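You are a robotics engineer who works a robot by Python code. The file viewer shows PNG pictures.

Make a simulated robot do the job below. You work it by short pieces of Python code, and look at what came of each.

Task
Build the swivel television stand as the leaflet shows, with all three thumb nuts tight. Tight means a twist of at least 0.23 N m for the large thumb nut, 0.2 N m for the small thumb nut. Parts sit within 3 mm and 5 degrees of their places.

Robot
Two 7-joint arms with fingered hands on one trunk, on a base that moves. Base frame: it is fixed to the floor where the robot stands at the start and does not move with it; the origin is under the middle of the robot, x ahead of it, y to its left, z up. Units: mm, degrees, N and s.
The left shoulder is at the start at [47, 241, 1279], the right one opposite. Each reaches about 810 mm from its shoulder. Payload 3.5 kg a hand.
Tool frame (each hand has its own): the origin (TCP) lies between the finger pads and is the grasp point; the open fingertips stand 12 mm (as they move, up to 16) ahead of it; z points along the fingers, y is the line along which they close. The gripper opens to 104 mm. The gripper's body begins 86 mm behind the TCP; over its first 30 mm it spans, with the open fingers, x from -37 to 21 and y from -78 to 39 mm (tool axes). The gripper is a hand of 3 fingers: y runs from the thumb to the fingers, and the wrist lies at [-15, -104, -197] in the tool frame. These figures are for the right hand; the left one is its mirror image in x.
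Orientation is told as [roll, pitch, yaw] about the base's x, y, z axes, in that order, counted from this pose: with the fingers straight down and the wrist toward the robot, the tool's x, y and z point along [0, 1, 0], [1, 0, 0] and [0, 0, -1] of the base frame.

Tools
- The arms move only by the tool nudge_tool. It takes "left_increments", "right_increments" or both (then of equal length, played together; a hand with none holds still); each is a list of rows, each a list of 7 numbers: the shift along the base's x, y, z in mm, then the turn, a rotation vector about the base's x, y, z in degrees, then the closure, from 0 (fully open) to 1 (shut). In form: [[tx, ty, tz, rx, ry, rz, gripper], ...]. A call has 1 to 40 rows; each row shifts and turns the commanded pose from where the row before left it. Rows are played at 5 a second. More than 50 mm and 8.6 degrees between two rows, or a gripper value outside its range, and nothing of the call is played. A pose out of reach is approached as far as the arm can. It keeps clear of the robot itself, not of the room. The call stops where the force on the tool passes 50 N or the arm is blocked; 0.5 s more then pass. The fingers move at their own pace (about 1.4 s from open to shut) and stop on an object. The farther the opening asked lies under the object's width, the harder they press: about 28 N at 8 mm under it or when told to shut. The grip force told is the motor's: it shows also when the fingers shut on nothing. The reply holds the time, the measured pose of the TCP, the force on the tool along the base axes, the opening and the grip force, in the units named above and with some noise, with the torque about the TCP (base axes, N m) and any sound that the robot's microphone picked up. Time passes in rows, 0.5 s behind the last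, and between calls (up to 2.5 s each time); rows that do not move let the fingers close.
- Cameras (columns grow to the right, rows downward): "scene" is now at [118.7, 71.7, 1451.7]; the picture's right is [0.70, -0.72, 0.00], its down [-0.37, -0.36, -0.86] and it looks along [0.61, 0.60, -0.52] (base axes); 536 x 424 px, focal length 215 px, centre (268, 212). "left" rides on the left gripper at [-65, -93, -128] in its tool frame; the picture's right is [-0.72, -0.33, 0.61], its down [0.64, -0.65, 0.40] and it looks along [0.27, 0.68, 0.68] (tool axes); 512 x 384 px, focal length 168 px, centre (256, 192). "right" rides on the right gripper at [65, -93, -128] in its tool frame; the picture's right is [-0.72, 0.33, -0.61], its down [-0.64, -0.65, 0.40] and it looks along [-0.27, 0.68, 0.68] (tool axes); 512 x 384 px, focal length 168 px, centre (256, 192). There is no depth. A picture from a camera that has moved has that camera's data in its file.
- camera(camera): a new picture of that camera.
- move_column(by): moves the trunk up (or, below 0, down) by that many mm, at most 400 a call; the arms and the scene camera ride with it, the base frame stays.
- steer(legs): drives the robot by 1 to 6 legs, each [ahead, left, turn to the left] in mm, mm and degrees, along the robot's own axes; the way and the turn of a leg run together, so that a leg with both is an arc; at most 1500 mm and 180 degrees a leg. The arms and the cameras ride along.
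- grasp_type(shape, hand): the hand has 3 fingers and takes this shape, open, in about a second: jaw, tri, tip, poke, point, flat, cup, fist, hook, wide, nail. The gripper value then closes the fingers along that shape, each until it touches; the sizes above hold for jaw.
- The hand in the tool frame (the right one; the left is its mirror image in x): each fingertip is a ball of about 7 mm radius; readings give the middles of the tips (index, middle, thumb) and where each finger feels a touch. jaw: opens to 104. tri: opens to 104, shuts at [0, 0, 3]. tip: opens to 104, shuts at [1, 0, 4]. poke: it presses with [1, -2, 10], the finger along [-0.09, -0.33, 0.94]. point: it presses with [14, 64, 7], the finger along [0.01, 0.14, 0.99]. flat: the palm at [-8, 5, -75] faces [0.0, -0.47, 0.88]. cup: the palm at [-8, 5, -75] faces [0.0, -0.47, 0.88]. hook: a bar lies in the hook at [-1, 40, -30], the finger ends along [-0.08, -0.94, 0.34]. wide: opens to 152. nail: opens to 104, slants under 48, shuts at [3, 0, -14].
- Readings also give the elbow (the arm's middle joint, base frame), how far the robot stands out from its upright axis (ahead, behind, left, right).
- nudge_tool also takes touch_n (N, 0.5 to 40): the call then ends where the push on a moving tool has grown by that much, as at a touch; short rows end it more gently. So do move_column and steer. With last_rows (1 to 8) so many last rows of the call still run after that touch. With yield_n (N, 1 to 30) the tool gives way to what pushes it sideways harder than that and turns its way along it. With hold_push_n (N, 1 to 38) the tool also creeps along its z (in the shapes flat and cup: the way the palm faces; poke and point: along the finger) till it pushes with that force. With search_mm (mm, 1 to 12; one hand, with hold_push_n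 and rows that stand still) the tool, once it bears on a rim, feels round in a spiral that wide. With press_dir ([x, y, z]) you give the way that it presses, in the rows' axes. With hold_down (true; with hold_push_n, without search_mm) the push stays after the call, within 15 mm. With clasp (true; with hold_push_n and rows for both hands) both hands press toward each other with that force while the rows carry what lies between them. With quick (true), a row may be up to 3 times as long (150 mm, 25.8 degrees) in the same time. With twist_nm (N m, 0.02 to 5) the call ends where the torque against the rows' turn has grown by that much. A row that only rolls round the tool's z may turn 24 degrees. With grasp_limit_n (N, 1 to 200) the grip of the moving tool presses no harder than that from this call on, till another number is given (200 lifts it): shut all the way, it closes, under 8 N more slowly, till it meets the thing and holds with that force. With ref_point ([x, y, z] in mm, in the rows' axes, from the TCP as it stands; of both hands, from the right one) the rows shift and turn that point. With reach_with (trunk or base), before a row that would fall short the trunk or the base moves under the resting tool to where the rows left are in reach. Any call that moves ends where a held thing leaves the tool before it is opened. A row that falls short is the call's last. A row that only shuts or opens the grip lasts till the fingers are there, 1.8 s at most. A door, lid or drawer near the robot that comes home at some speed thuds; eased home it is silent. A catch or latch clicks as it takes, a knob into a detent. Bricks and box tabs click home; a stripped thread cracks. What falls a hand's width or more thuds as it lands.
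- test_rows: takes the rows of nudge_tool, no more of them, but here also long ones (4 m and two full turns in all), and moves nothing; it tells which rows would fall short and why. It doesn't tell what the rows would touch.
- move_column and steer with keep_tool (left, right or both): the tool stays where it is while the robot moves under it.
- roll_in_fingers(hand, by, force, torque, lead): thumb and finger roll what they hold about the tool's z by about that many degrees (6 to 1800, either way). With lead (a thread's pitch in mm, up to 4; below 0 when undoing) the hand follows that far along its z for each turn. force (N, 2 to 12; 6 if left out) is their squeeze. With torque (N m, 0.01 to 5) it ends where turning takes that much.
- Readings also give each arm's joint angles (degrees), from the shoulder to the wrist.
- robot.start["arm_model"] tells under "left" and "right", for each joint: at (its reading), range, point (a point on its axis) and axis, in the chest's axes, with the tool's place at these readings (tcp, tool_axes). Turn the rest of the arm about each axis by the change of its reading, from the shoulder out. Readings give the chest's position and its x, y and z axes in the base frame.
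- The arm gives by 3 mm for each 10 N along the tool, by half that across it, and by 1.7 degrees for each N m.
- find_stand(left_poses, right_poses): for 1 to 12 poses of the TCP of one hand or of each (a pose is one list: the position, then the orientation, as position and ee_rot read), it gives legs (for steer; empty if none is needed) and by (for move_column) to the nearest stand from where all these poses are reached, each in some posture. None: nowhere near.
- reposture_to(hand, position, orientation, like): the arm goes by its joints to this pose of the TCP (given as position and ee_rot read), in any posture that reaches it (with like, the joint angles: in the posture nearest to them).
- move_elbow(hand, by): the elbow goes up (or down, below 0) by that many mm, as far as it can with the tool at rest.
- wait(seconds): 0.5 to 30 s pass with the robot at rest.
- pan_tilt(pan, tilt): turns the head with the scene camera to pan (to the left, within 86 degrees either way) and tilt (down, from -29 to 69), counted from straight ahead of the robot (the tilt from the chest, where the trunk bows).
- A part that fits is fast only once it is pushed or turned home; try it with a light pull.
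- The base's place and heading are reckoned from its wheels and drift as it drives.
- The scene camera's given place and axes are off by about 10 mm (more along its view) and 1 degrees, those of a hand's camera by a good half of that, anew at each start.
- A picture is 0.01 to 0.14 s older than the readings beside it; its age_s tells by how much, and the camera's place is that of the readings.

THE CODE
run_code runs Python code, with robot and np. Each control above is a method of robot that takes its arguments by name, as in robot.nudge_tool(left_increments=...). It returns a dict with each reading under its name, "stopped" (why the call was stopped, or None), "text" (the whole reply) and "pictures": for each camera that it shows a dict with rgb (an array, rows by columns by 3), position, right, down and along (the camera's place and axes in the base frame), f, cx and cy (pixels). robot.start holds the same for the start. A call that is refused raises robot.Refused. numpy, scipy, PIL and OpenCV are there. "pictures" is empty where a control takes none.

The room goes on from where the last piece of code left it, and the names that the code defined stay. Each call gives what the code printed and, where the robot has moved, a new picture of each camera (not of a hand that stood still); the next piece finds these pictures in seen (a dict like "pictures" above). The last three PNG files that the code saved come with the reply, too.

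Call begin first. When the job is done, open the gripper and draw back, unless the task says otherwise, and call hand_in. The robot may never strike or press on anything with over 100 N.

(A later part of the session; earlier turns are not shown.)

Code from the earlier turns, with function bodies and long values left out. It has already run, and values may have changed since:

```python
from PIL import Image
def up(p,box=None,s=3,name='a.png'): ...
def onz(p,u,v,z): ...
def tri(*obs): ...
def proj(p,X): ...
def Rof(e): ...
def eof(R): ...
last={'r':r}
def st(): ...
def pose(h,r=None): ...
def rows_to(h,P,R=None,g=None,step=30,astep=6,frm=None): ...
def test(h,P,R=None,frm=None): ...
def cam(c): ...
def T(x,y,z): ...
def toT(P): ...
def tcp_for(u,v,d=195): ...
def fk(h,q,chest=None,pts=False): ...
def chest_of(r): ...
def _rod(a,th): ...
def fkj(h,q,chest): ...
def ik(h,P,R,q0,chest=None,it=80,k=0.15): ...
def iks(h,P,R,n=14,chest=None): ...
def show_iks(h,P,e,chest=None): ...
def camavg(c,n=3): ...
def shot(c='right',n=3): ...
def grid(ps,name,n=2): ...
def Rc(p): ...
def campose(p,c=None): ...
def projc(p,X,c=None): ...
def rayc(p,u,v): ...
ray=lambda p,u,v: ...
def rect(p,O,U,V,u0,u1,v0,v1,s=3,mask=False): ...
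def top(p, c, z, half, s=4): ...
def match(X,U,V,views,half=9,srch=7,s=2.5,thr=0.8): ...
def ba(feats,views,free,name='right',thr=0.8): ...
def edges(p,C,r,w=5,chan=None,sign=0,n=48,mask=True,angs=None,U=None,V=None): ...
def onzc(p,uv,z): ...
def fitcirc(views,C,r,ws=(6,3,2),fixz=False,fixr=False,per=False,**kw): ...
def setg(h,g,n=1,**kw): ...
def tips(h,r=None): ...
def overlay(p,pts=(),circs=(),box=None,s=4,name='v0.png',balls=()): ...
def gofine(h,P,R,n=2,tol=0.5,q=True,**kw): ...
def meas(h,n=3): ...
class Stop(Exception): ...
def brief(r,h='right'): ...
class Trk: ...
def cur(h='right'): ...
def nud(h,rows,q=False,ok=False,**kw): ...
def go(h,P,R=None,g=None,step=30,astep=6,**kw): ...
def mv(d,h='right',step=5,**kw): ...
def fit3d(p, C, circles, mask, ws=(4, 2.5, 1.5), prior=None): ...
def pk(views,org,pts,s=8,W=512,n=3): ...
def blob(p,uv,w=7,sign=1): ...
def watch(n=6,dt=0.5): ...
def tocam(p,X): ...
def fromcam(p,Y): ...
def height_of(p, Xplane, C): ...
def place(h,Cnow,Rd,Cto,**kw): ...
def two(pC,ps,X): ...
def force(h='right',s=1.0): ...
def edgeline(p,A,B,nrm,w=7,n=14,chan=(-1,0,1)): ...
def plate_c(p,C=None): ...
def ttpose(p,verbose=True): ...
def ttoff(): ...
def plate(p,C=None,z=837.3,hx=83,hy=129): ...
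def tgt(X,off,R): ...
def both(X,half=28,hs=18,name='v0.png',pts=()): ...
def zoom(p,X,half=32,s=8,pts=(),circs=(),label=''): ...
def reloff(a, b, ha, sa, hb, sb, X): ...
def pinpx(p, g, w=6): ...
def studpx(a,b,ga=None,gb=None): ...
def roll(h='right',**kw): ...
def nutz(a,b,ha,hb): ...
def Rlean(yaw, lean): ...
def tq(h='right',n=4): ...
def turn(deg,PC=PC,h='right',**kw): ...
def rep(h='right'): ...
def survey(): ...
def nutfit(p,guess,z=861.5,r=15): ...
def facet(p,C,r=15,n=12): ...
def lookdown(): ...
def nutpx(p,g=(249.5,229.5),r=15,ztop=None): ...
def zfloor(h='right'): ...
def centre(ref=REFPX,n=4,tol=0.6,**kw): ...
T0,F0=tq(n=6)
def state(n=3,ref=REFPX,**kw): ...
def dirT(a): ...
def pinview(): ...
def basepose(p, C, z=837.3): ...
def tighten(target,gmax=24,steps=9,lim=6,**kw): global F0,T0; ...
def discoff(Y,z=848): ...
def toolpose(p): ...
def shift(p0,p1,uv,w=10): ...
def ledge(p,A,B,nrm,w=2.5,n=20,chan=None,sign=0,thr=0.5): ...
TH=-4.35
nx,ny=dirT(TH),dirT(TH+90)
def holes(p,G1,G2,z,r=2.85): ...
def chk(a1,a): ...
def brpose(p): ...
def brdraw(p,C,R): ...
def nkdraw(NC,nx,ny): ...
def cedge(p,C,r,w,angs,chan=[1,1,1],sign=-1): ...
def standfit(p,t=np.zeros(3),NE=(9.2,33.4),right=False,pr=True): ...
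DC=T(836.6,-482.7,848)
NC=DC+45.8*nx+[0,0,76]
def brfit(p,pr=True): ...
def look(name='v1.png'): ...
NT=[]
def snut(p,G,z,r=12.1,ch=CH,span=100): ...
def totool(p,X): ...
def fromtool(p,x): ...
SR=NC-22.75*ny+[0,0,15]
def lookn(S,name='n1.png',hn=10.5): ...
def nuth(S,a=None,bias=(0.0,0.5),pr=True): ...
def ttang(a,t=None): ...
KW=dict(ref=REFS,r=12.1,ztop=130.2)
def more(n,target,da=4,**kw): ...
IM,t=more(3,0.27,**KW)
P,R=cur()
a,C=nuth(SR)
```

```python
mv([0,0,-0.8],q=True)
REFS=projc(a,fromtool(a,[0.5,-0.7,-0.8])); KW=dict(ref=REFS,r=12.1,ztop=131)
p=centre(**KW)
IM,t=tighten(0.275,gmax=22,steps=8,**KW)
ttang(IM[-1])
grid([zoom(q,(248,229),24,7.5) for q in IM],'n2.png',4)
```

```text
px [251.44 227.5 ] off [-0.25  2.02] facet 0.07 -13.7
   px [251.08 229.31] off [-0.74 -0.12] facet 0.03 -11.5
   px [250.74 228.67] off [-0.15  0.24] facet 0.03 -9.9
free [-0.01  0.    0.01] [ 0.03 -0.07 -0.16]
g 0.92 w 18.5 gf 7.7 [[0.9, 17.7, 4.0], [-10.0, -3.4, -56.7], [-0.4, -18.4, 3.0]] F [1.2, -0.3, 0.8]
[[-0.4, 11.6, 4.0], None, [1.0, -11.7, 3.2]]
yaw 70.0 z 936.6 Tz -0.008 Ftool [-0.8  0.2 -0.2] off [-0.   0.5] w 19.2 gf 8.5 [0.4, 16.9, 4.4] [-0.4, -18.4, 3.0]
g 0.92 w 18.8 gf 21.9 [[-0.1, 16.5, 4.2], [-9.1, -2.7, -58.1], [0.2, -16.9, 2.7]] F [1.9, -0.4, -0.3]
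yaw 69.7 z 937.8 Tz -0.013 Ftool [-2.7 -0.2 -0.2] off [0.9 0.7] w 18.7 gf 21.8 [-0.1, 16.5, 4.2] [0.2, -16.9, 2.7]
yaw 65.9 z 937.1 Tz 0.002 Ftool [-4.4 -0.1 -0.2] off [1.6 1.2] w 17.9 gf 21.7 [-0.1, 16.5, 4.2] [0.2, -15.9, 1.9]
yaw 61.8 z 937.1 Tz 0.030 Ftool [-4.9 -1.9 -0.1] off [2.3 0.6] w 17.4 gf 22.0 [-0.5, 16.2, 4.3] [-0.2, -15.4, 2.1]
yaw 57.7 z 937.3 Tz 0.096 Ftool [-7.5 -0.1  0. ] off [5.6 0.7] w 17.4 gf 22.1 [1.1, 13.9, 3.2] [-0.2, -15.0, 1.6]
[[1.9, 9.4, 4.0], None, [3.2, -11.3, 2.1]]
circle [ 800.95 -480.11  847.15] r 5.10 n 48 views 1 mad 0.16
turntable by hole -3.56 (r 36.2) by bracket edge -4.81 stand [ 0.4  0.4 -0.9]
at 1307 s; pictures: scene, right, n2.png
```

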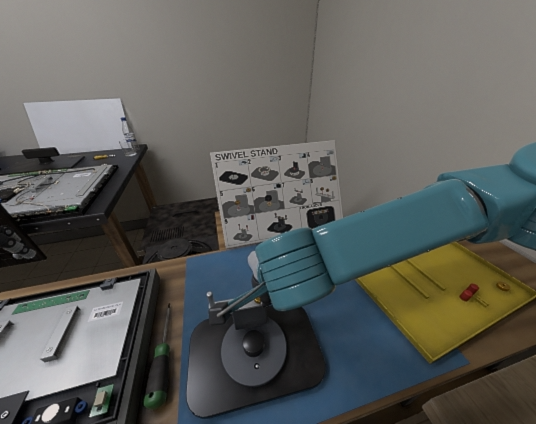

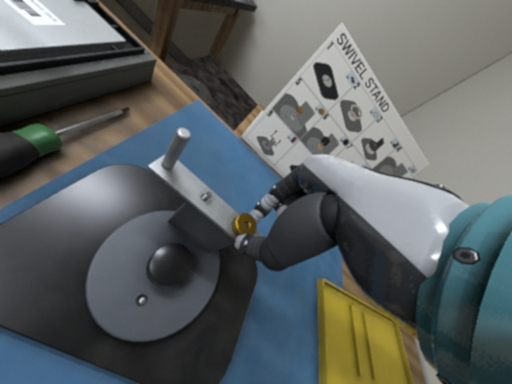

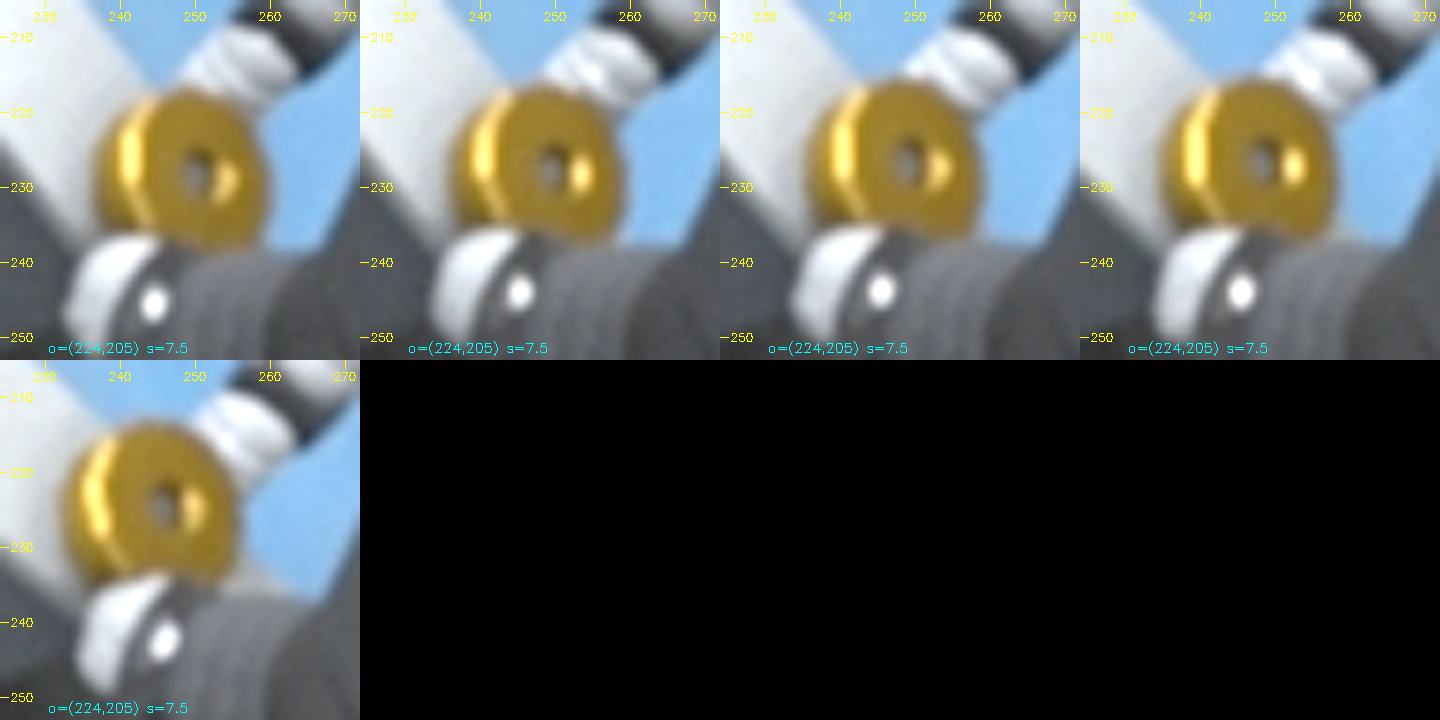

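```python
setg('right',0.64,3,grasp_limit_n=8); force(s=0.5)
P,R=cur(); go('right',P,Rof([0,0,67]),astep=4,touch_n=4)
force(s=0.5)
a,C=nuth(SR); ttang(a)
p=centre(**KW)
a,C=nuth(SR)
Image.fromarray(top(a,toT(C)[:2],C[2],20,14)).save('n1.png')
b=shot('scene',4)
```

```text
g 0.64 w 40.1 gf 0.0 [[0.0, 25.6, 3.4], [-9.3, -3.8, -47.6], [1.0, -27.1, 3.0]] F [1.0, 0.4, 0.6]
  F(T) [ 0.11 -0.23  0.44] Tq(T) [-0.01  0.    0.02] pos [ 880.1 -512.6  937.3] w 40.1
t 1310.2 stop: None | T [ 880.7 -511.8  938.7] rot [0.1, -0.2, 66.7] F [0.5, -0.5, 0.4] Tq [-0.01, 0.01, 0.04] w 40.1 gf 0.0
  F(T) [ 0.08 -0.01  0.02] Tq(T) [-0.01 -0.01  0.02] pos [ 881.  -511.4  938.8] w 40.1
nut top z 942.43 resid [0.02 0.04] tool [ 3.5 -0.1 -0.7] px [248.5 226.6]
circle [ 800.66 -479.45  845.51] r 5.12 n 48 views 1 mad 0.15
turntable by hole -3.90 (r 36.1) by bracket edge -4.88 stand [ 0.   0.8 -2.5]
   px [248.55 226.53] off [2.75 0.62] facet 0.03 -14.7
   px [249.79 228.36] off [ 0.84 -0.22] facet 0.02 -12.0
   px [250.82 228.47] off [-0.13  0.52] facet 0.04 -11.8
nut top z 942.26 resid [-0.07 -0.13] tool [ 0.4 -0.3 -0.8] px [250.7 228.5]
at 1312 s; pictures: scene, right, n1.png
```

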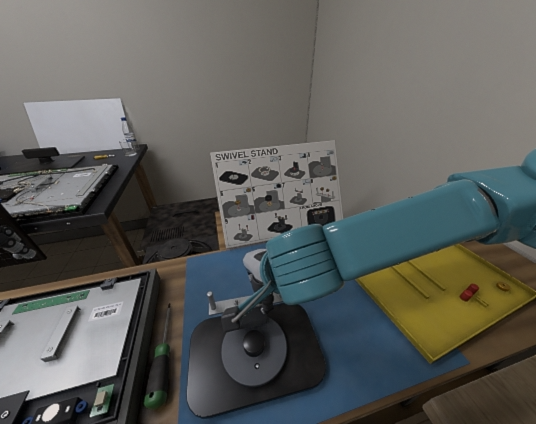

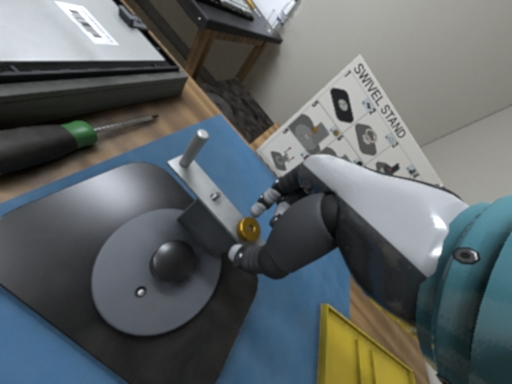

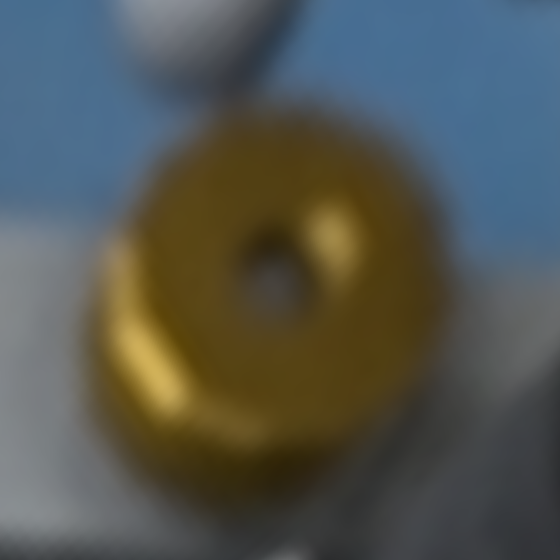

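```python
def tight2(target,gmax=22,steps=9,ymin=37,da=3.5,start=True,**kw):
    global T0,F0
    IM=[]
    if start:
        T0,F0=tq(n=8); print('free',T0.round(3),F0)
        r=setg('right',0.92,3,grasp_limit_n=8); print(r.get('right_touch'))
        t,Ft,d,p=state(**kw); IM=[p]
        r=setg('right',0.92,3,grasp_limit_n=gmax)
    t,Ft,d,p=state(**kw); IM.append(p)
    for i in range(steps):
        if np.abs(d).max()>3.5 or np.linalg.norm(Ft)>6.5 or t>target or last['r']['right_ee_rot'][2]-da<ymin: break
        R=cur()[1]; c=R@np.array([np.clip(0.3*d[0]-0.12*Ft[0],-0.8,0.8),np.clip(0.1*Ft[1],-0.4,0.4),0])
        nud('right',[[c[0]/2,c[1]/2,0,0,0,-da/2,0.92]]*2,q=True)
        t,Ft,d,p=state(5,**kw); IM.append(p); print('     ',last['r'].get('right_touch'))
    return IM,t
REFS=projc(a,fromtool(a,[0.0,-0.7,-0.8])); KW=dict(ref=REFS,r=12.1,ztop=131)
p=centre(**KW)
IM,t=tight2(0.275,**KW)
ttang(IM[-1])
grid([zoom(q,(248,229),24,7.5) for q in IM],'n2.png',4)
```

```text
px [250.8  228.45] off [0.35 0.52] facet 0.05 -10.1
free [-0.   -0.01 -0.  ] [-0.    0.1   0.03]
g 0.92 w 22.6 gf 8.1 [[-0.9, 17.4, 3.0], [-7.8, -4.4, -56.0], [-0.3, -18.1, 1.9]] F [-0.3, 1.1, -0.5]
[[-0.5, 12.5, 3.8], None, [2.2, -11.9, 1.7]]
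yaw 66.7 z 938.5 Tz 0.003 Ftool [ 0.1  0.8 -0.1] off [0.1 0. ] w 22.7 gf 7.9 [-0.9, 17.4, 3.0] [-0.3, -18.1, 1.9]
g 0.92 w 20.4 gf 21.7 [[7.2, 13.2, 3.9], [-8.2, -3.3, -59.2], [-2.3, -15.8, 2.6]] F [-0.1, 0.6, 0.2]
yaw 67.5 z 937.7 Tz 0.132 Ftool [ 0.9  1.3 -0.3] off [-0.7 -0.2] w 18.1 gf 22.6 [0.7, 14.3, 4.1] [1.8, -16.5, 1.4]
yaw 63.8 z 938.2 Tz 0.190 Ftool [ 2.6  1.3 -0.1] off [-0.1 -0.5] w 17.8 gf 22.0 [0.7, 14.3, 4.1] [3.0, -17.3, 1.7]
      [[0.5, 11.3, 4.2], None, [2.8, -11.7, 1.1]]
yaw 60.3 z 938.2 Tz 0.214 Ftool [ 3.7  1.  -0.1] off [-0.4 -0.5] w 17.9 gf 21.9 [0.7, 14.3, 4.1] [1.2, -16.5, 2.2]
      [[0.5, 12.1, 3.6], None, [2.3, -11.9, 2.4]]
yaw 56.9 z 938.4 Tz 0.242 Ftool [ 4.4  1.6 -0.1] off [-0.3 -0.5] w 17.8 gf 21.7 [0.7, 14.3, 4.1] [1.4, -17.7, 3.0]
      [[1.1, 12.3, 4.0], None, [2.9, -12.1, 3.3]]
yaw 53.4 z 938.8 Tz 0.184 Ftool [ 4.4 -0.4 -0.1] off [ 0.2 -0.7] w 18.1 gf 21.7 [0.7, 14.3, 4.1] [2.2, -16.1, 2.8]
      [[1.0, 11.1, 4.2], None, [2.8, -12.1, 3.4]]
yaw 49.8 z 938.7 Tz 0.242 Ftool [ 4.9 -1.1  0. ] off [-0.1 -0.8] w 18.1 gf 21.6 [0.7, 14.3, 4.1] [1.1, -18.0, 3.9]
      [[0.9, 10.0, 3.8], None, [1.9, -11.4, 3.2]]
yaw 46.3 z 939.1 Tz 0.260 Ftool [ 5.5 -0.9  0.1] off [ 0.6 -1.2] w 18.1 gf 21.9 [0.7, 14.3, 4.1] [2.2, -17.5, 3.1]
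      [[1.0, 10.6, 4.6], None, [2.7, -13.0, 3.3]]
yaw 42.9 z 939.2 Tz 0.239 Ftool [ 4.5 -1.5 -0.1] off [ 0.7 -1.3] w 18.2 gf 21.9 [0.7, 14.3, 4.1] [2.2, -17.5, 3.1]
      [[0.7, 10.9, 3.4], None, [3.2, -12.6, 3.0]]
yaw 39.5 z 939.1 Tz 0.256 Ftool [ 4.8 -1.5 -0.1] off [ 0.5 -1.3] w 18.0 gf 21.9 [0.7, 14.3, 4.1] [1.3, -17.1, 3.2]
      [[1.0, 12.3, 3.9], None, [1.6, -12.7, 2.9]]
circle [ 799.72 -481.    847.67] r 5.19 n 48 views 1 mad 0.11
turntable by hole -3.75 (r 36.3) by bracket edge -5.98 stand [-0.7 -0.7 -0.3]
at 1347 s; pictures: scene, right, n2.png
```

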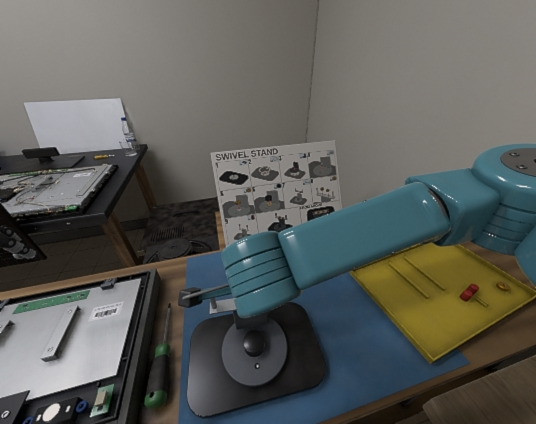

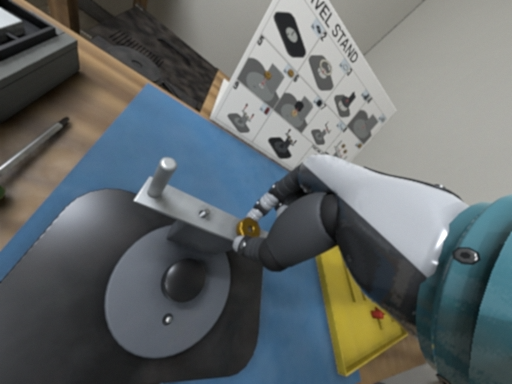

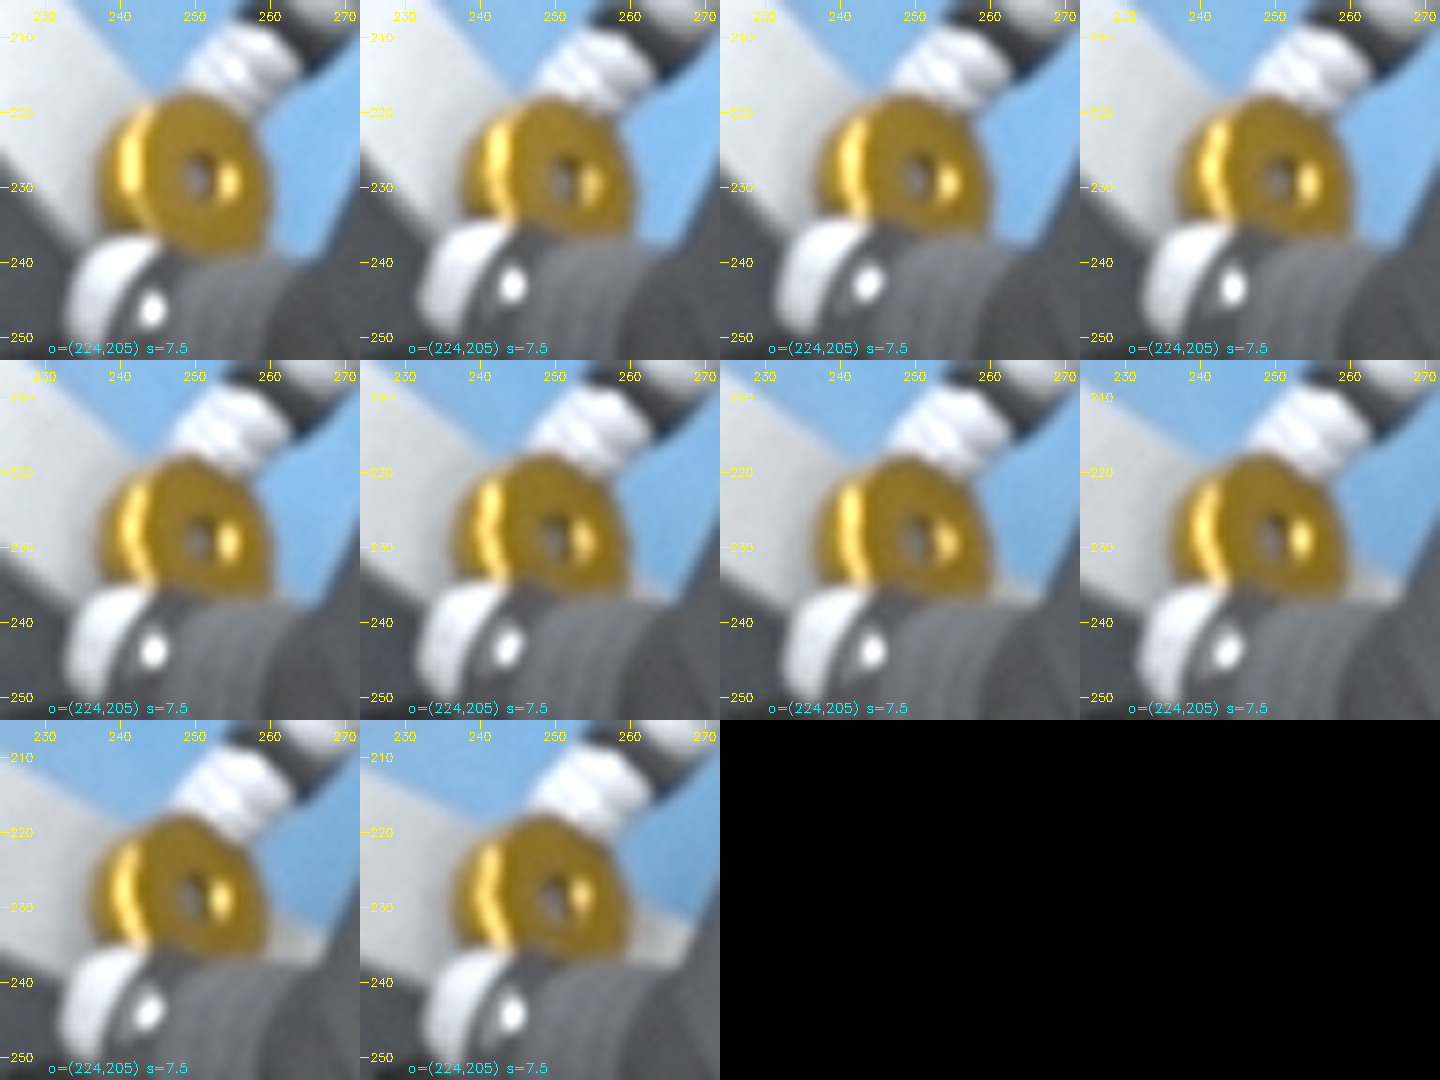

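```python
state(10,**KW)
IM,t=tight2(0.29,steps=2,ymin=32,da=3.0,start=False,**KW)
state(12,**KW); print(last['r'].get('right_touch'))
ttang(IM[-1])
```

```text
yaw 39.5 z 939.1 Tz 0.273 Ftool [ 4.1 -1.7  0. ] off [ 0.8 -0.8] w 18.1 gf 21.9 [0.7, 14.3, 4.1] [2.3, -16.8, 2.0]
yaw 39.5 z 939.1 Tz 0.272 Ftool [ 4.1 -1.8 -0.1] off [ 0.8 -1. ] w 18.0 gf 22.4 [0.7, 14.3, 4.1] [2.3, -16.8, 2.0]
yaw 36.5 z 937.4 Tz 0.291 Ftool [ 4.5 -2.1  0.1] off [ 0.9 -1. ] w 18.0 gf 22.2 [1.8, 15.0, 3.8] [2.3, -16.8, 2.0]
      [[0.4, 12.4, 4.7], None, [2.9, -12.8, 1.7]]
yaw 36.5 z 937.4 Tz 0.303 Ftool [ 4.6 -2.1 -0.1] off [ 1. -1.] w 18.0 gf 22.0 [1.8, 15.0, 3.8] [2.3, -16.8, 2.0]
[[0.9, 11.6, 3.7], None, [2.7, -13.7, 2.6]]
circle [ 800.5  -479.24  846.13] r 5.19 n 48 views 1 mad 0.10
turntable by hole -3.79 (r 36.4) by bracket edge -6.06 stand [ 0.2  1.  -1.9]
at 1363 s; pictures: scene, right
```

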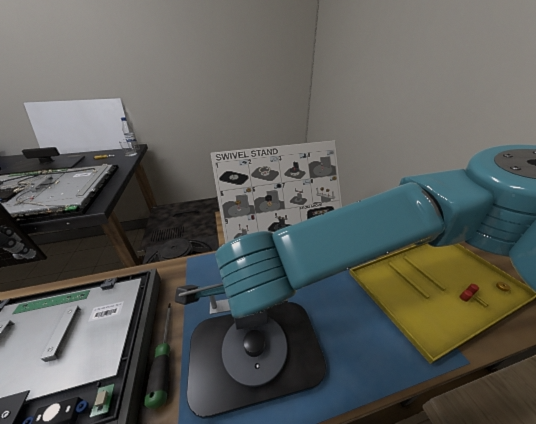

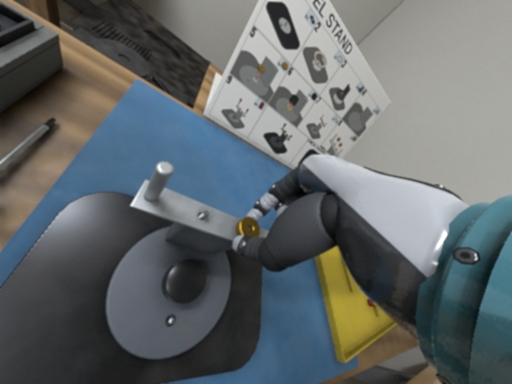

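```python
setg('right',0.62,3,grasp_limit_n=200); force(s=0.5)
P,R=cur(); go('right',P,Rof([0,0,50]),astep=4,touch_n=4,q=True)
P,R=cur(); go('right',np.r_[P[:2],1005],R,step=8,touch_n=4,q=True)
go('right',T(905,-515,1005),Rof([0,0,56]),step=15,q=True); q1=shot()
go('right',T(940,-545,1000),Rof([0,0,56]),step=15,q=True); q2=shot()
for q in (q1,q2):
    t=standfit(q); ttang(q,t); basepose(q,DC+t)
grid([top(q2,(882,-486),928.3,85,4.2),top(q1,(836,-483),848,85,4.2)],'brk.png')
```

```text
g 0.62 w 39.2 gf 0.0 [[0.0, 26.7, 4.0], [-8.0, -3.8, -48.3], [0.6, -28.2, 2.7]] F [-0.6, 0.2, -0.2]
  F(T) [-0.25  0.17 -0.32] Tq(T) [-0.02 -0.   -0.01] pos [ 880.1 -509.2  937.6] w 39.2
stand shift [-0.18  1.09 -0.13] front 10.35 left 33.26 65 20 5
circle [ 800.16 -479.07  847.87] r 5.23 n 48 views 1 mad 0.16
turntable by hole -4.01 (r 36.3) by bracket edge -6.08 stand [-0.2  1.1 -0.1]
base [ 846.18 -482.24] heading(T) -4.08 84
stand shift [-0.12 -0.48 -2.47] front 10.99 left 33.57 31 20 6
circle [ 799.83 -480.29  845.53] r 5.15 n 48 views 1 mad 0.09
turntable by hole -4.50 (r 36.8) by bracket edge -5.83 stand [-0.1 -0.5 -2.5]
base [ 836.05 -483.17] heading(T) -3.75 55
at 1373 s; pictures: scene, right, brk.png
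```

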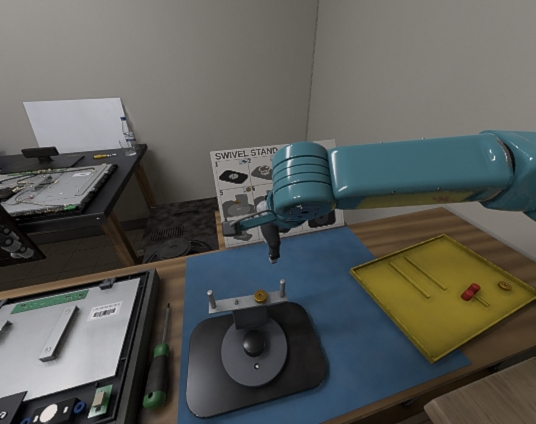

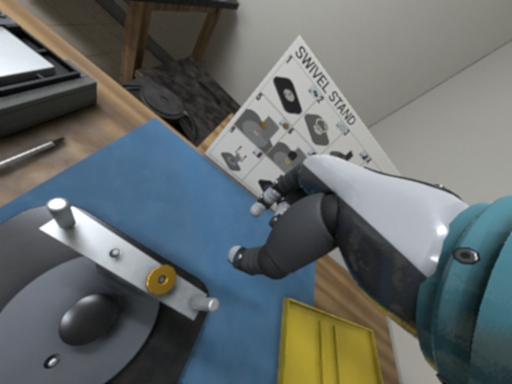

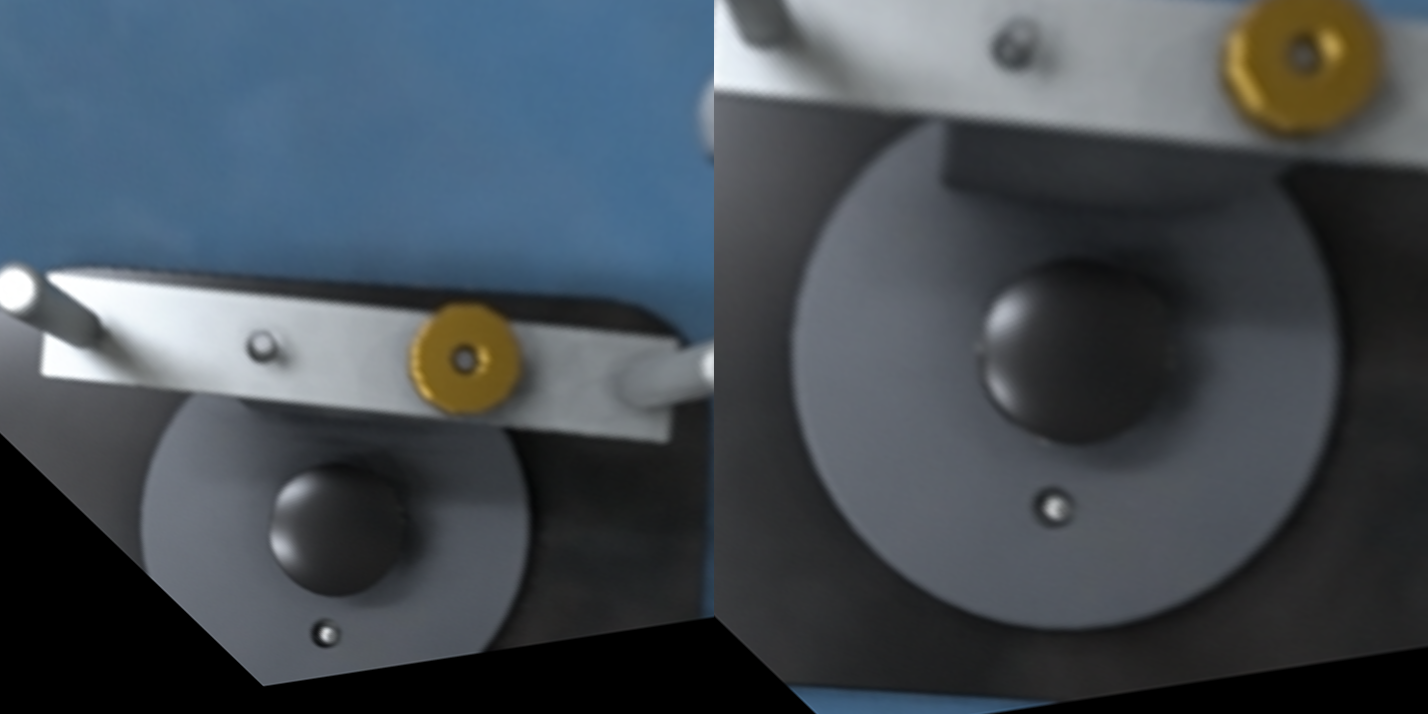

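```python
PL,rp=fitcirc([q1,q2],NC+65*dirT(84)+[0,0,48.5],4.7,ws=(3,2),chan=[1,1,1],sign=-1,mask=False,per=True)
R=Rof([0,0,56]); P=tgt(PL,[0.3,-0.8,0],R); P[2]=1005
go('right',P,R,step=20,q=True)
P[2]=985; go('right',P,R,step=5,touch_n=3); force(s=0.5)
a=shot()
grid([zoom(a,(240,229),60,6,circs=[(PL,5),(PL-[0,0,44],5)])],'n1.png',1)
```

```text
circle [ 889.93 -418.6   971.25] r 3.97 n 96 views 2 mad 0.54
     [ 890.51 -418.08] 4.12 48
     [ 889.38 -419.2 ] 3.98 48
t 1376.0 stop: None | T [ 890.2 -419.4  984.7] rot [-0.2, 0.0, 55.7] F [-1.0, 0.6, 0.7] Tq [0.0, 0.01, -0.03] w 39.2 gf 0.0
  F(T) [-0.14 -0.1   0.03] Tq(T) [ 0.02 -0.03  0.01] pos [ 890.  -419.6  985. ] w 39.2
at 1377 s; pictures: scene, right, n1.png
```

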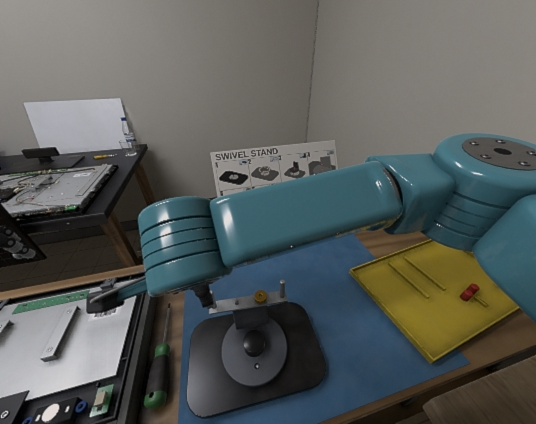

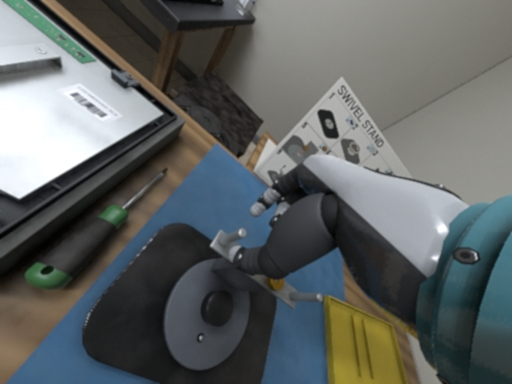

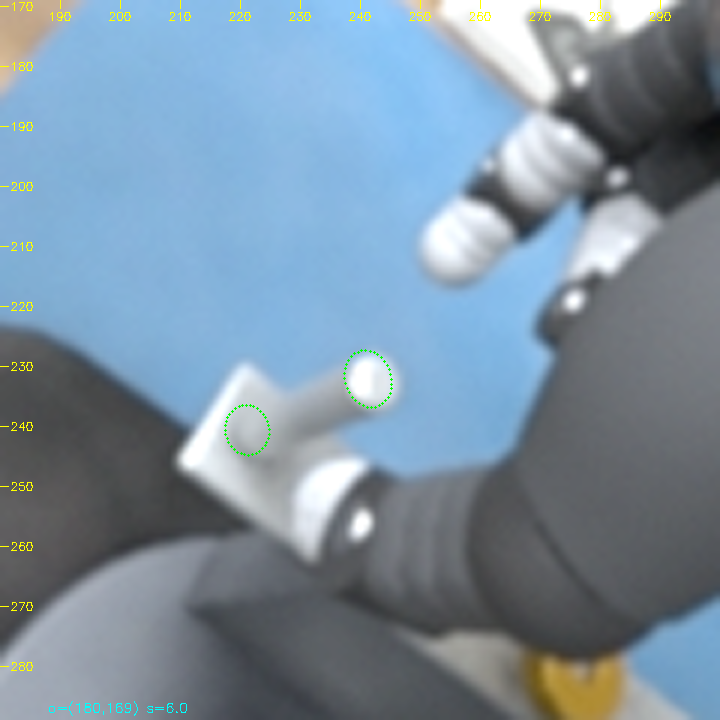

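```python
mv(-0.8*ny+[0,0,-20],step=4,touch_n=3,q=True); mv(-10*nx,step=2,touch_n=2,q=True); F=force(s=0.6)
def postpos(pr=True):
    a=shot(n=3); t=standfit(a,pr=False); Z=NC+t+[0,0,4.3]; bx,by=dirT(-5),dirT(85); o=[]
    for A,B,nr in [(-12.4*bx+73*by,-12.4*bx+55*by,-bx),(-12.4*bx-58*by,-12.4*bx-72*by,-bx),(75*by-9*bx,75*by+9*bx,by)]:
        e=ledge(a,Z+A,Z+B,nr,w=3.5,n=14,chan=[1,0,0],sign=-1); Q=onzc(a,e,Z[2])-Z if len(e) else np.full((1,3),np.nan); o.append([np.median(Q@nx),np.median(Q@ny)])
    o=np.array(o); H=DC+t-37.3*nx
    with contextlib.redirect_stdout(io.StringIO()): H,_=fitcirc([a],H,5.2,ws=(2,1.5),fixz=True,chan=[1,1,1],sign=1,mask=False)
    d=DC+t-H
    if pr: print('   front L %.2f R %.2f endL %.2f | bracket %.2f | turntable %.2f'%(o[0,0],o[1,0],o[2,1],TH-np.degrees((o[0,0]-o[1,0])/(o[0,1]-o[1,1])),np.degrees(np.arctan2(d[1],d[0]))-60),toT(t).round(1))
    return a,o[0,0]
import contextlib,io
a,f0=postpos()
for i in range(14):
    mv(-0.8*nx,q=True); F=force(s=0.7); a,f=postpos()
    if np.hypot(*F[:2])>3.2 or f<f0-2.4: break
print(last['r'].get('right_touch'))
grid([zoom(a,(260,245),70,5)],'n1.png',1)
```

```text
F(T) [-0.14 -0.18  0.08] Tq(T) [0.02 0.   0.01] pos [ 879.2 -419.2  965.2] w 39.2
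   front L -10.87 R -13.75 endL 75.00 | bracket -5.63 | turntable -2.60 [-0.4  1.8  0.4]
  F(T) [-0.12  0.06  0.16] Tq(T) [ 0.   -0.02  0.02] pos [ 879.3 -419.8  965. ] w 39.2
   front L -10.62 R -13.49 endL 75.01 | bracket -5.63 | turntable -2.71 [-1.   1.9  1. ]
  F(T) [-0.23  0.25  0.04] Tq(T) [ 0.    0.   -0.01] pos [ 879.  -420.5  966.5] w 39.2
   front L -10.62 R -13.51 endL 74.90 | bracket -5.64 | turntable -2.88 [-1.2  0.9 -0.6]
  F(T) [ 0.1   0.09 -0.24] Tq(T) [-0.01  0.02 -0.02] pos [ 878.5 -419.3  964. ] w 39.2
   front L -10.70 R -13.54 endL 74.77 | bracket -5.61 | turntable -2.54 [-0.7  2.1 -0.1]
  F(T) [ 0.07 -0.17 -0.12] Tq(T) [-0.02  0.01  0.  ] pos [ 876.9 -418.6  964. ] w 39.2
   front L -10.58 R -13.76 endL 74.80 | bracket -5.76 | turntable -2.89 [-1.1  2.2  0.2]
  F(T) [0.06 0.34 0.2 ] Tq(T) [-0.01 -0.02 -0.01] pos [ 877.  -418.7  964. ] w 39.2
   front L -10.56 R -13.79 endL 74.79 | bracket -5.79 | turntable -3.00 [-1.1  2.3  0.1]
  F(T) [ 0.09 -0.    0.26] Tq(T) [-0.01 -0.01  0.  ] pos [ 875.1 -419.   964.2] w 39.2
   front L -10.77 R -13.73 endL 74.94 | bracket -5.66 | turntable -2.71 [-2.   0.2 -0.2]
  F(T) [-0.13  0.37 -0.39] Tq(T) [0.02 0.01 0.01] pos [ 875.1 -418.7  965.1] w 39.2
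   front L -10.56 R -13.58 endL 75.00 | bracket -5.69 | turntable -2.74 [0.8 0.7 1.1]
  F(T) [-0.01  0.03  0.01] Tq(T) [ 0.01 -0.03  0.  ] pos [ 875.1 -418.7  965.1] w 39.2
   front L -10.55 R -13.42 endL 74.87 | bracket -5.62 | turntable -2.56 [0.8 0.5 0.9]
  F(T) [ 0.33 -0.05 -0.34] Tq(T) [-0.02  0.02 -0.01] pos [ 872.2 -419.4  964.9] w 39.9
   front L -10.43 R -13.25 endL 75.08 | bracket -5.60 | turntable -2.65 [-0.   0.4  0.8]
  F(T) [ 0.83 -0.05 -0.12] Tq(T) [-0.01  0.01  0.03] pos [ 871.2 -418.7  964. ] w 42.2
   front L -9.95 R -13.54 endL 74.74 | bracket -5.94 | turntable -2.40 [-0.6  0.8  0.1]
  F(T) [ 1.42 -0.78  0.47] Tq(T) [-0.05  0.02 -0.01] pos [ 872.1 -419.8  965.3] w 40.1
   front L -10.08 R -13.51 endL 74.82 | bracket -5.88 | turntable -2.94 [-0.5  0.8  0.2]
  F(T) [ 3.22 -0.97 -0.18] Tq(T) [ 0.   -0.04  0.  ] pos [ 871.2 -418.8  964.2] w 40.5
   front L -10.19 R -13.48 endL 75.09 | bracket -5.81 | turntable -2.79 [-1.5  1.8 -0.2]
[[1.4, 23.1, 3.8], None, None]
at 1395 s; pictures: scene, right, n1.png
```

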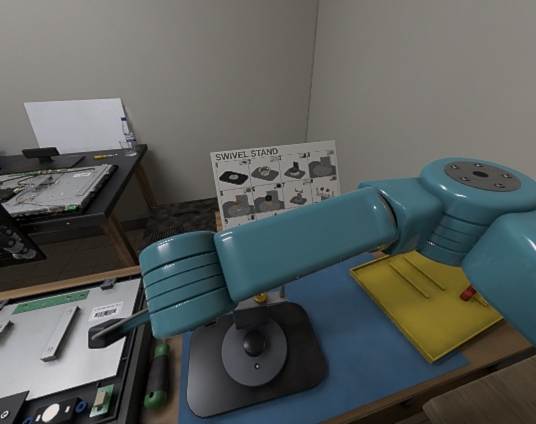

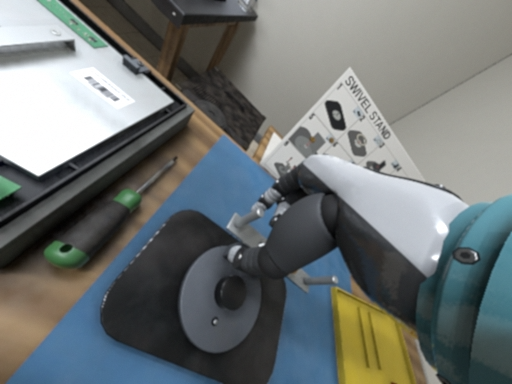

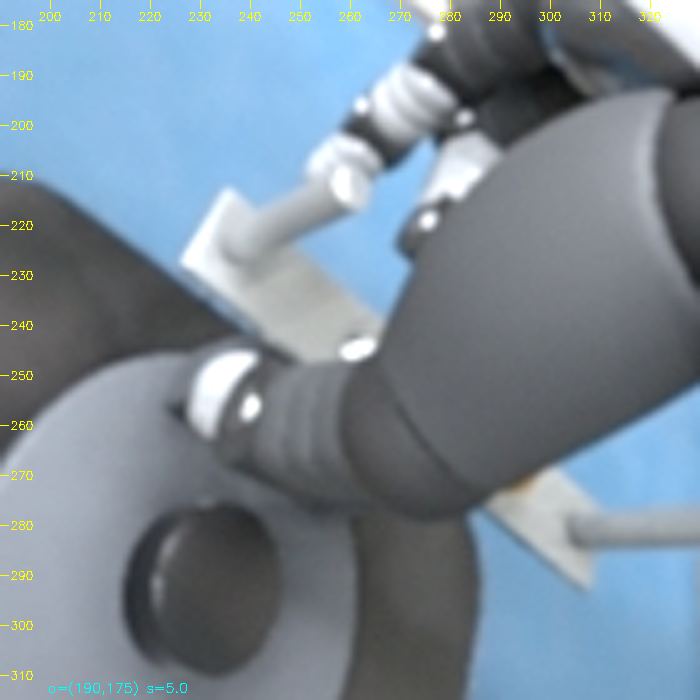

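```python
mv(10*nx,step=2,q=True); F=force(s=0.6); postpos()
P,R=cur(); go('right',np.r_[P[:2],1010],R,step=8,touch_n=4,q=True)
go('right',T(850,-1000,1010),Rof([0,0,56]),step=35,q=True)
go('right',T(850,-1140,930),Rof([0,0,56]),step=25); q3=shot()
C=snut(q3,NT[1],835.7); print(toT(C))
Image.fromarray(top(q3,toT(C)[:2],835.7,20,14)).save('n1.png')
```

```text
F(T) [-0.26  0.08  0.04] Tq(T) [-0.02  0.03 -0.02] pos [ 879.6 -418.8  965. ] w 41.1
   front L -10.82 R -13.84 endL 74.89 | bracket -5.69 | turntable -2.85 [0.  0.3 0.8]
t 1404.7 stop: None | T [  850.1 -1139.8   929. ] rot [0.3, 0.0, 56.0] F [-0.3, 0.7, -0.3] Tq [-0.04, -0.01, -0.01] w 41.2 gf 0.0
[  803.88 -1127.1    835.7 ]
at 1405 s; pictures: scene, right, n1.png
```

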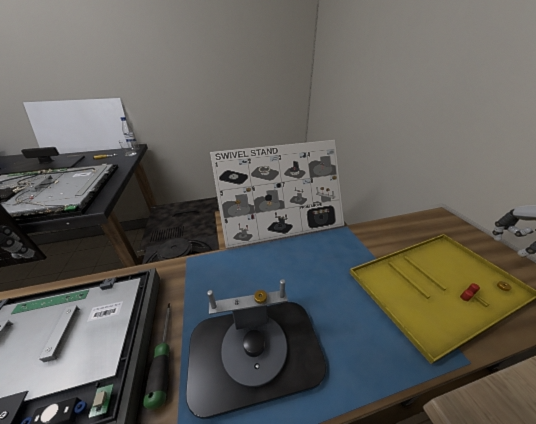

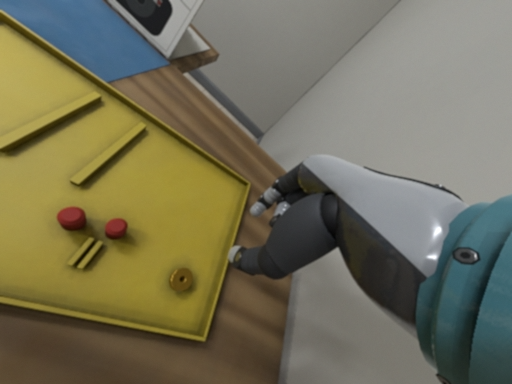

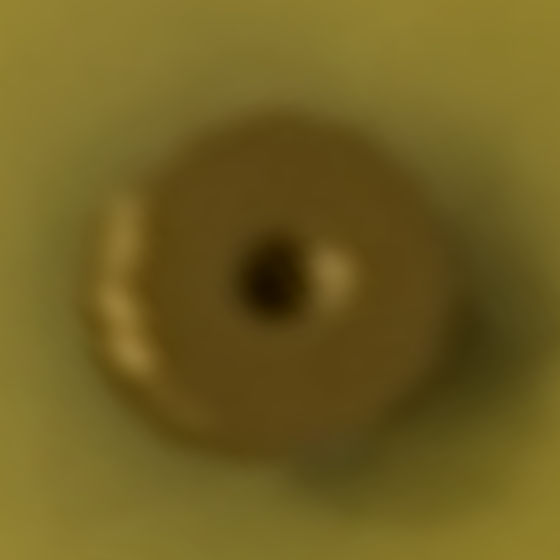

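```python
N2=(C+NT[1])/2; N2[2]=835.7
R=Rof([0,0,50]); P=tgt(N2,[0.3,-0.8,0],R); P[2]=885
go('right',P,R,step=15,q=True)
P[2]=850; go('right',P,R,step=6,touch_n=3); force(s=0.6)
a=shot(); C=snut(a,N2,835.7); x=totool(a,C); print('tool',x)
mv(cur()[1]@np.array([x[0]-0.3,x[1]+0.7,0])*[1,1,0]+[0,0,-10],step=2.5,touch_n=3)
a=shot(); C=snut(a,N2,835.7); x=totool(a,C); print('tool',x,projc(a,C))
zfloor(); print(last['r'].get('right_touch'))
a=shot(); C=snut(a,N2,835.7); x=totool(a,C); print('tool',x,projc(a,C))
grid([zoom(a,C,40,9,circs=[(C,12.1),(C,2.6)])],'n1.png',1)
```

```text
t 1407.8 stop: None | T [  803.8 -1127.4   849.5] rot [-0.1, 0.0, 50.0] F [0.4, 0.1, 0.8] Tq [-0.01, -0.01, -0.03] w 41.2 gf 0.0
  F(T) [-0.18 -0.11 -0.11] Tq(T) [ 0.01  0.01 -0.01] pos [  803.7 -1127.3   849.5] w 41.2
tool [ 0.9  -1.58 16.19]
t 1409.7 stop: None | T [  804.3 -1127.9   840.6] rot [-0.1, 0.0, 50.0] F [-0.4, -1.0, -0.1] Tq [0.02, -0.02, -0.02] w 41.2 gf 0.0
tool [ 1.   -1.31  6.28] [245.81 230.71]
  F(T) [-0.38  0.04  0.02] Tq(T) [-0.01  0.    0.02] pos [  804.3 -1127.9   840.6] w 41.2
  F(T) [ 0.01 -0.1  -0.17] Tq(T) [-0.   -0.01  0.  ] pos [  803.2 -1129.3   839.1] w 41.2
  F(T) [ 0.31 -0.24  0.19] Tq(T) [ 0.01 -0.01  0.  ] pos [  803.  -1127.6   837.1] w 41.2
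  F(T) [-0.16  0.21  0.06] Tq(T) [ 0.01 -0.04 -0.01] pos [  803.  -1127.6   837.2] w 41.2
  F(T) [ 0.14 -0.26  0.01] Tq(T) [ 0.03 -0.04  0.01] pos [  804.4 -1128.5   836.5] w 41.2
  F(T) [-0.13 -0.22 -0.23] Tq(T) [ 0.    0.01 -0.01] pos [  802.  -1127.5   835. ] w 41.2
  F(T) [-0.23 -0.4   1.13] Tq(T) [-0.   -0.01 -0.02] pos [  802.1 -1127.4   834.6] w 41.2
[[3.4, 28.5, 12.3], None, [4.3, -32.1, 11.5]]
tool [ 0.78 -1.08  0.43] [249.46 229.2 ]
at 1416 s; pictures: scene, right, n1.png
```

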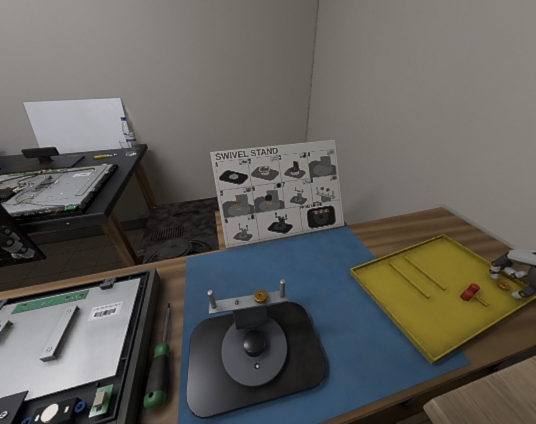

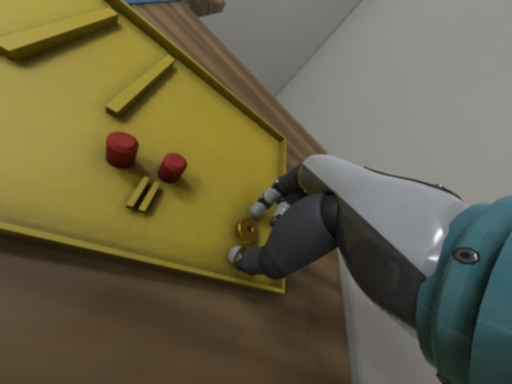

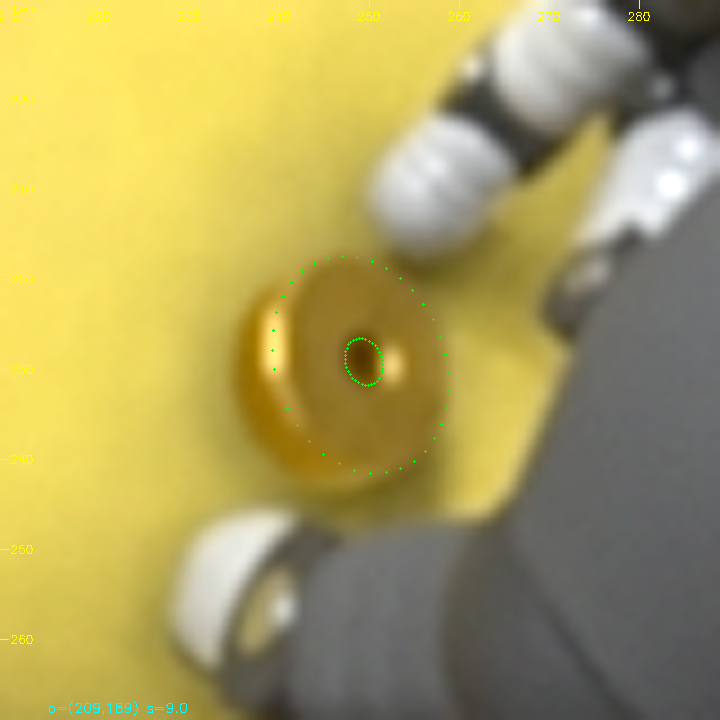

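```python
mv([0,0,0.3],q=True); force(s=0.5)
r=setg('right',0.92,5,grasp_limit_n=6); print(r.get('right_touch'))
a0=shot(); force(s=0.6)
r=mv([0,0,8],step=2); print(r.get('right_touch')); force(s=2)
a1=shot()
G=fromtool(a0,[0.8,-0.8,0.7]); C0=snut(a0,G,G[2]); x0=totool(a0,C0); print(x0,projc(a0,C0))
G=fromtool(a1,x0); C1=snut(a1,G,G[2]); XN=totool(a1,C1); print(XN,projc(a1,C1),last['r'].get('right_touch'))
grid([zoom(a0,(248,229),30,12),zoom(a1,(248,229),30,12)],'n1.png')
```

```text
F(T) [-0.04 -0.08  1.21] Tq(T) [ 0.04 -0.02  0.  ] pos [  802.  -1127.1   834.6] w 41.4
g 0.92 w 22.1 gf 6.1 [[-0.4, 17.2, 4.1], [-8.3, -4.0, -54.4], [-0.8, -16.9, 2.6]] F [0.2, 0.4, 1.4]
[[0.2, 12.9, 5.8], None, [1.0, -11.7, 3.3]]
  F(T) [ 0.21 -0.14  1.22] Tq(T) [-0.02 -0.01  0.03] pos [  802.2 -1127.1   834.6] w 22.1
t 1420.8 stop: None | T [  802.4 -1128.5   841.3] rot [-0.1, 0.0, 50.0] F [-0.4, 0.0, 0.2] Tq [-0.02, 0.01, 0.0] w 22.1 gf 5.9
   extra {'right_touch': [[-0.1, 12.6, 3.6], None, [0.0, -11.2, 3.7]]}
[[-0.1, 12.6, 3.6], None, [0.0, -11.2, 3.7]]
  F(T) [-0.09  0.02 -0.38] Tq(T) [ 0.02 -0.01  0.01] pos [  802.4 -1128.5   841.4] w 22.1
[ 1.5  -1.41  0.7 ] [248.65 229.11]
[ 1.28 -1.48  0.7 ] [248.79 229.3 ] [[-0.2, 12.0, 2.9], None, [-0.2, -10.8, 2.9]]
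at 1423 s; pictures: scene, right, n1.png
```

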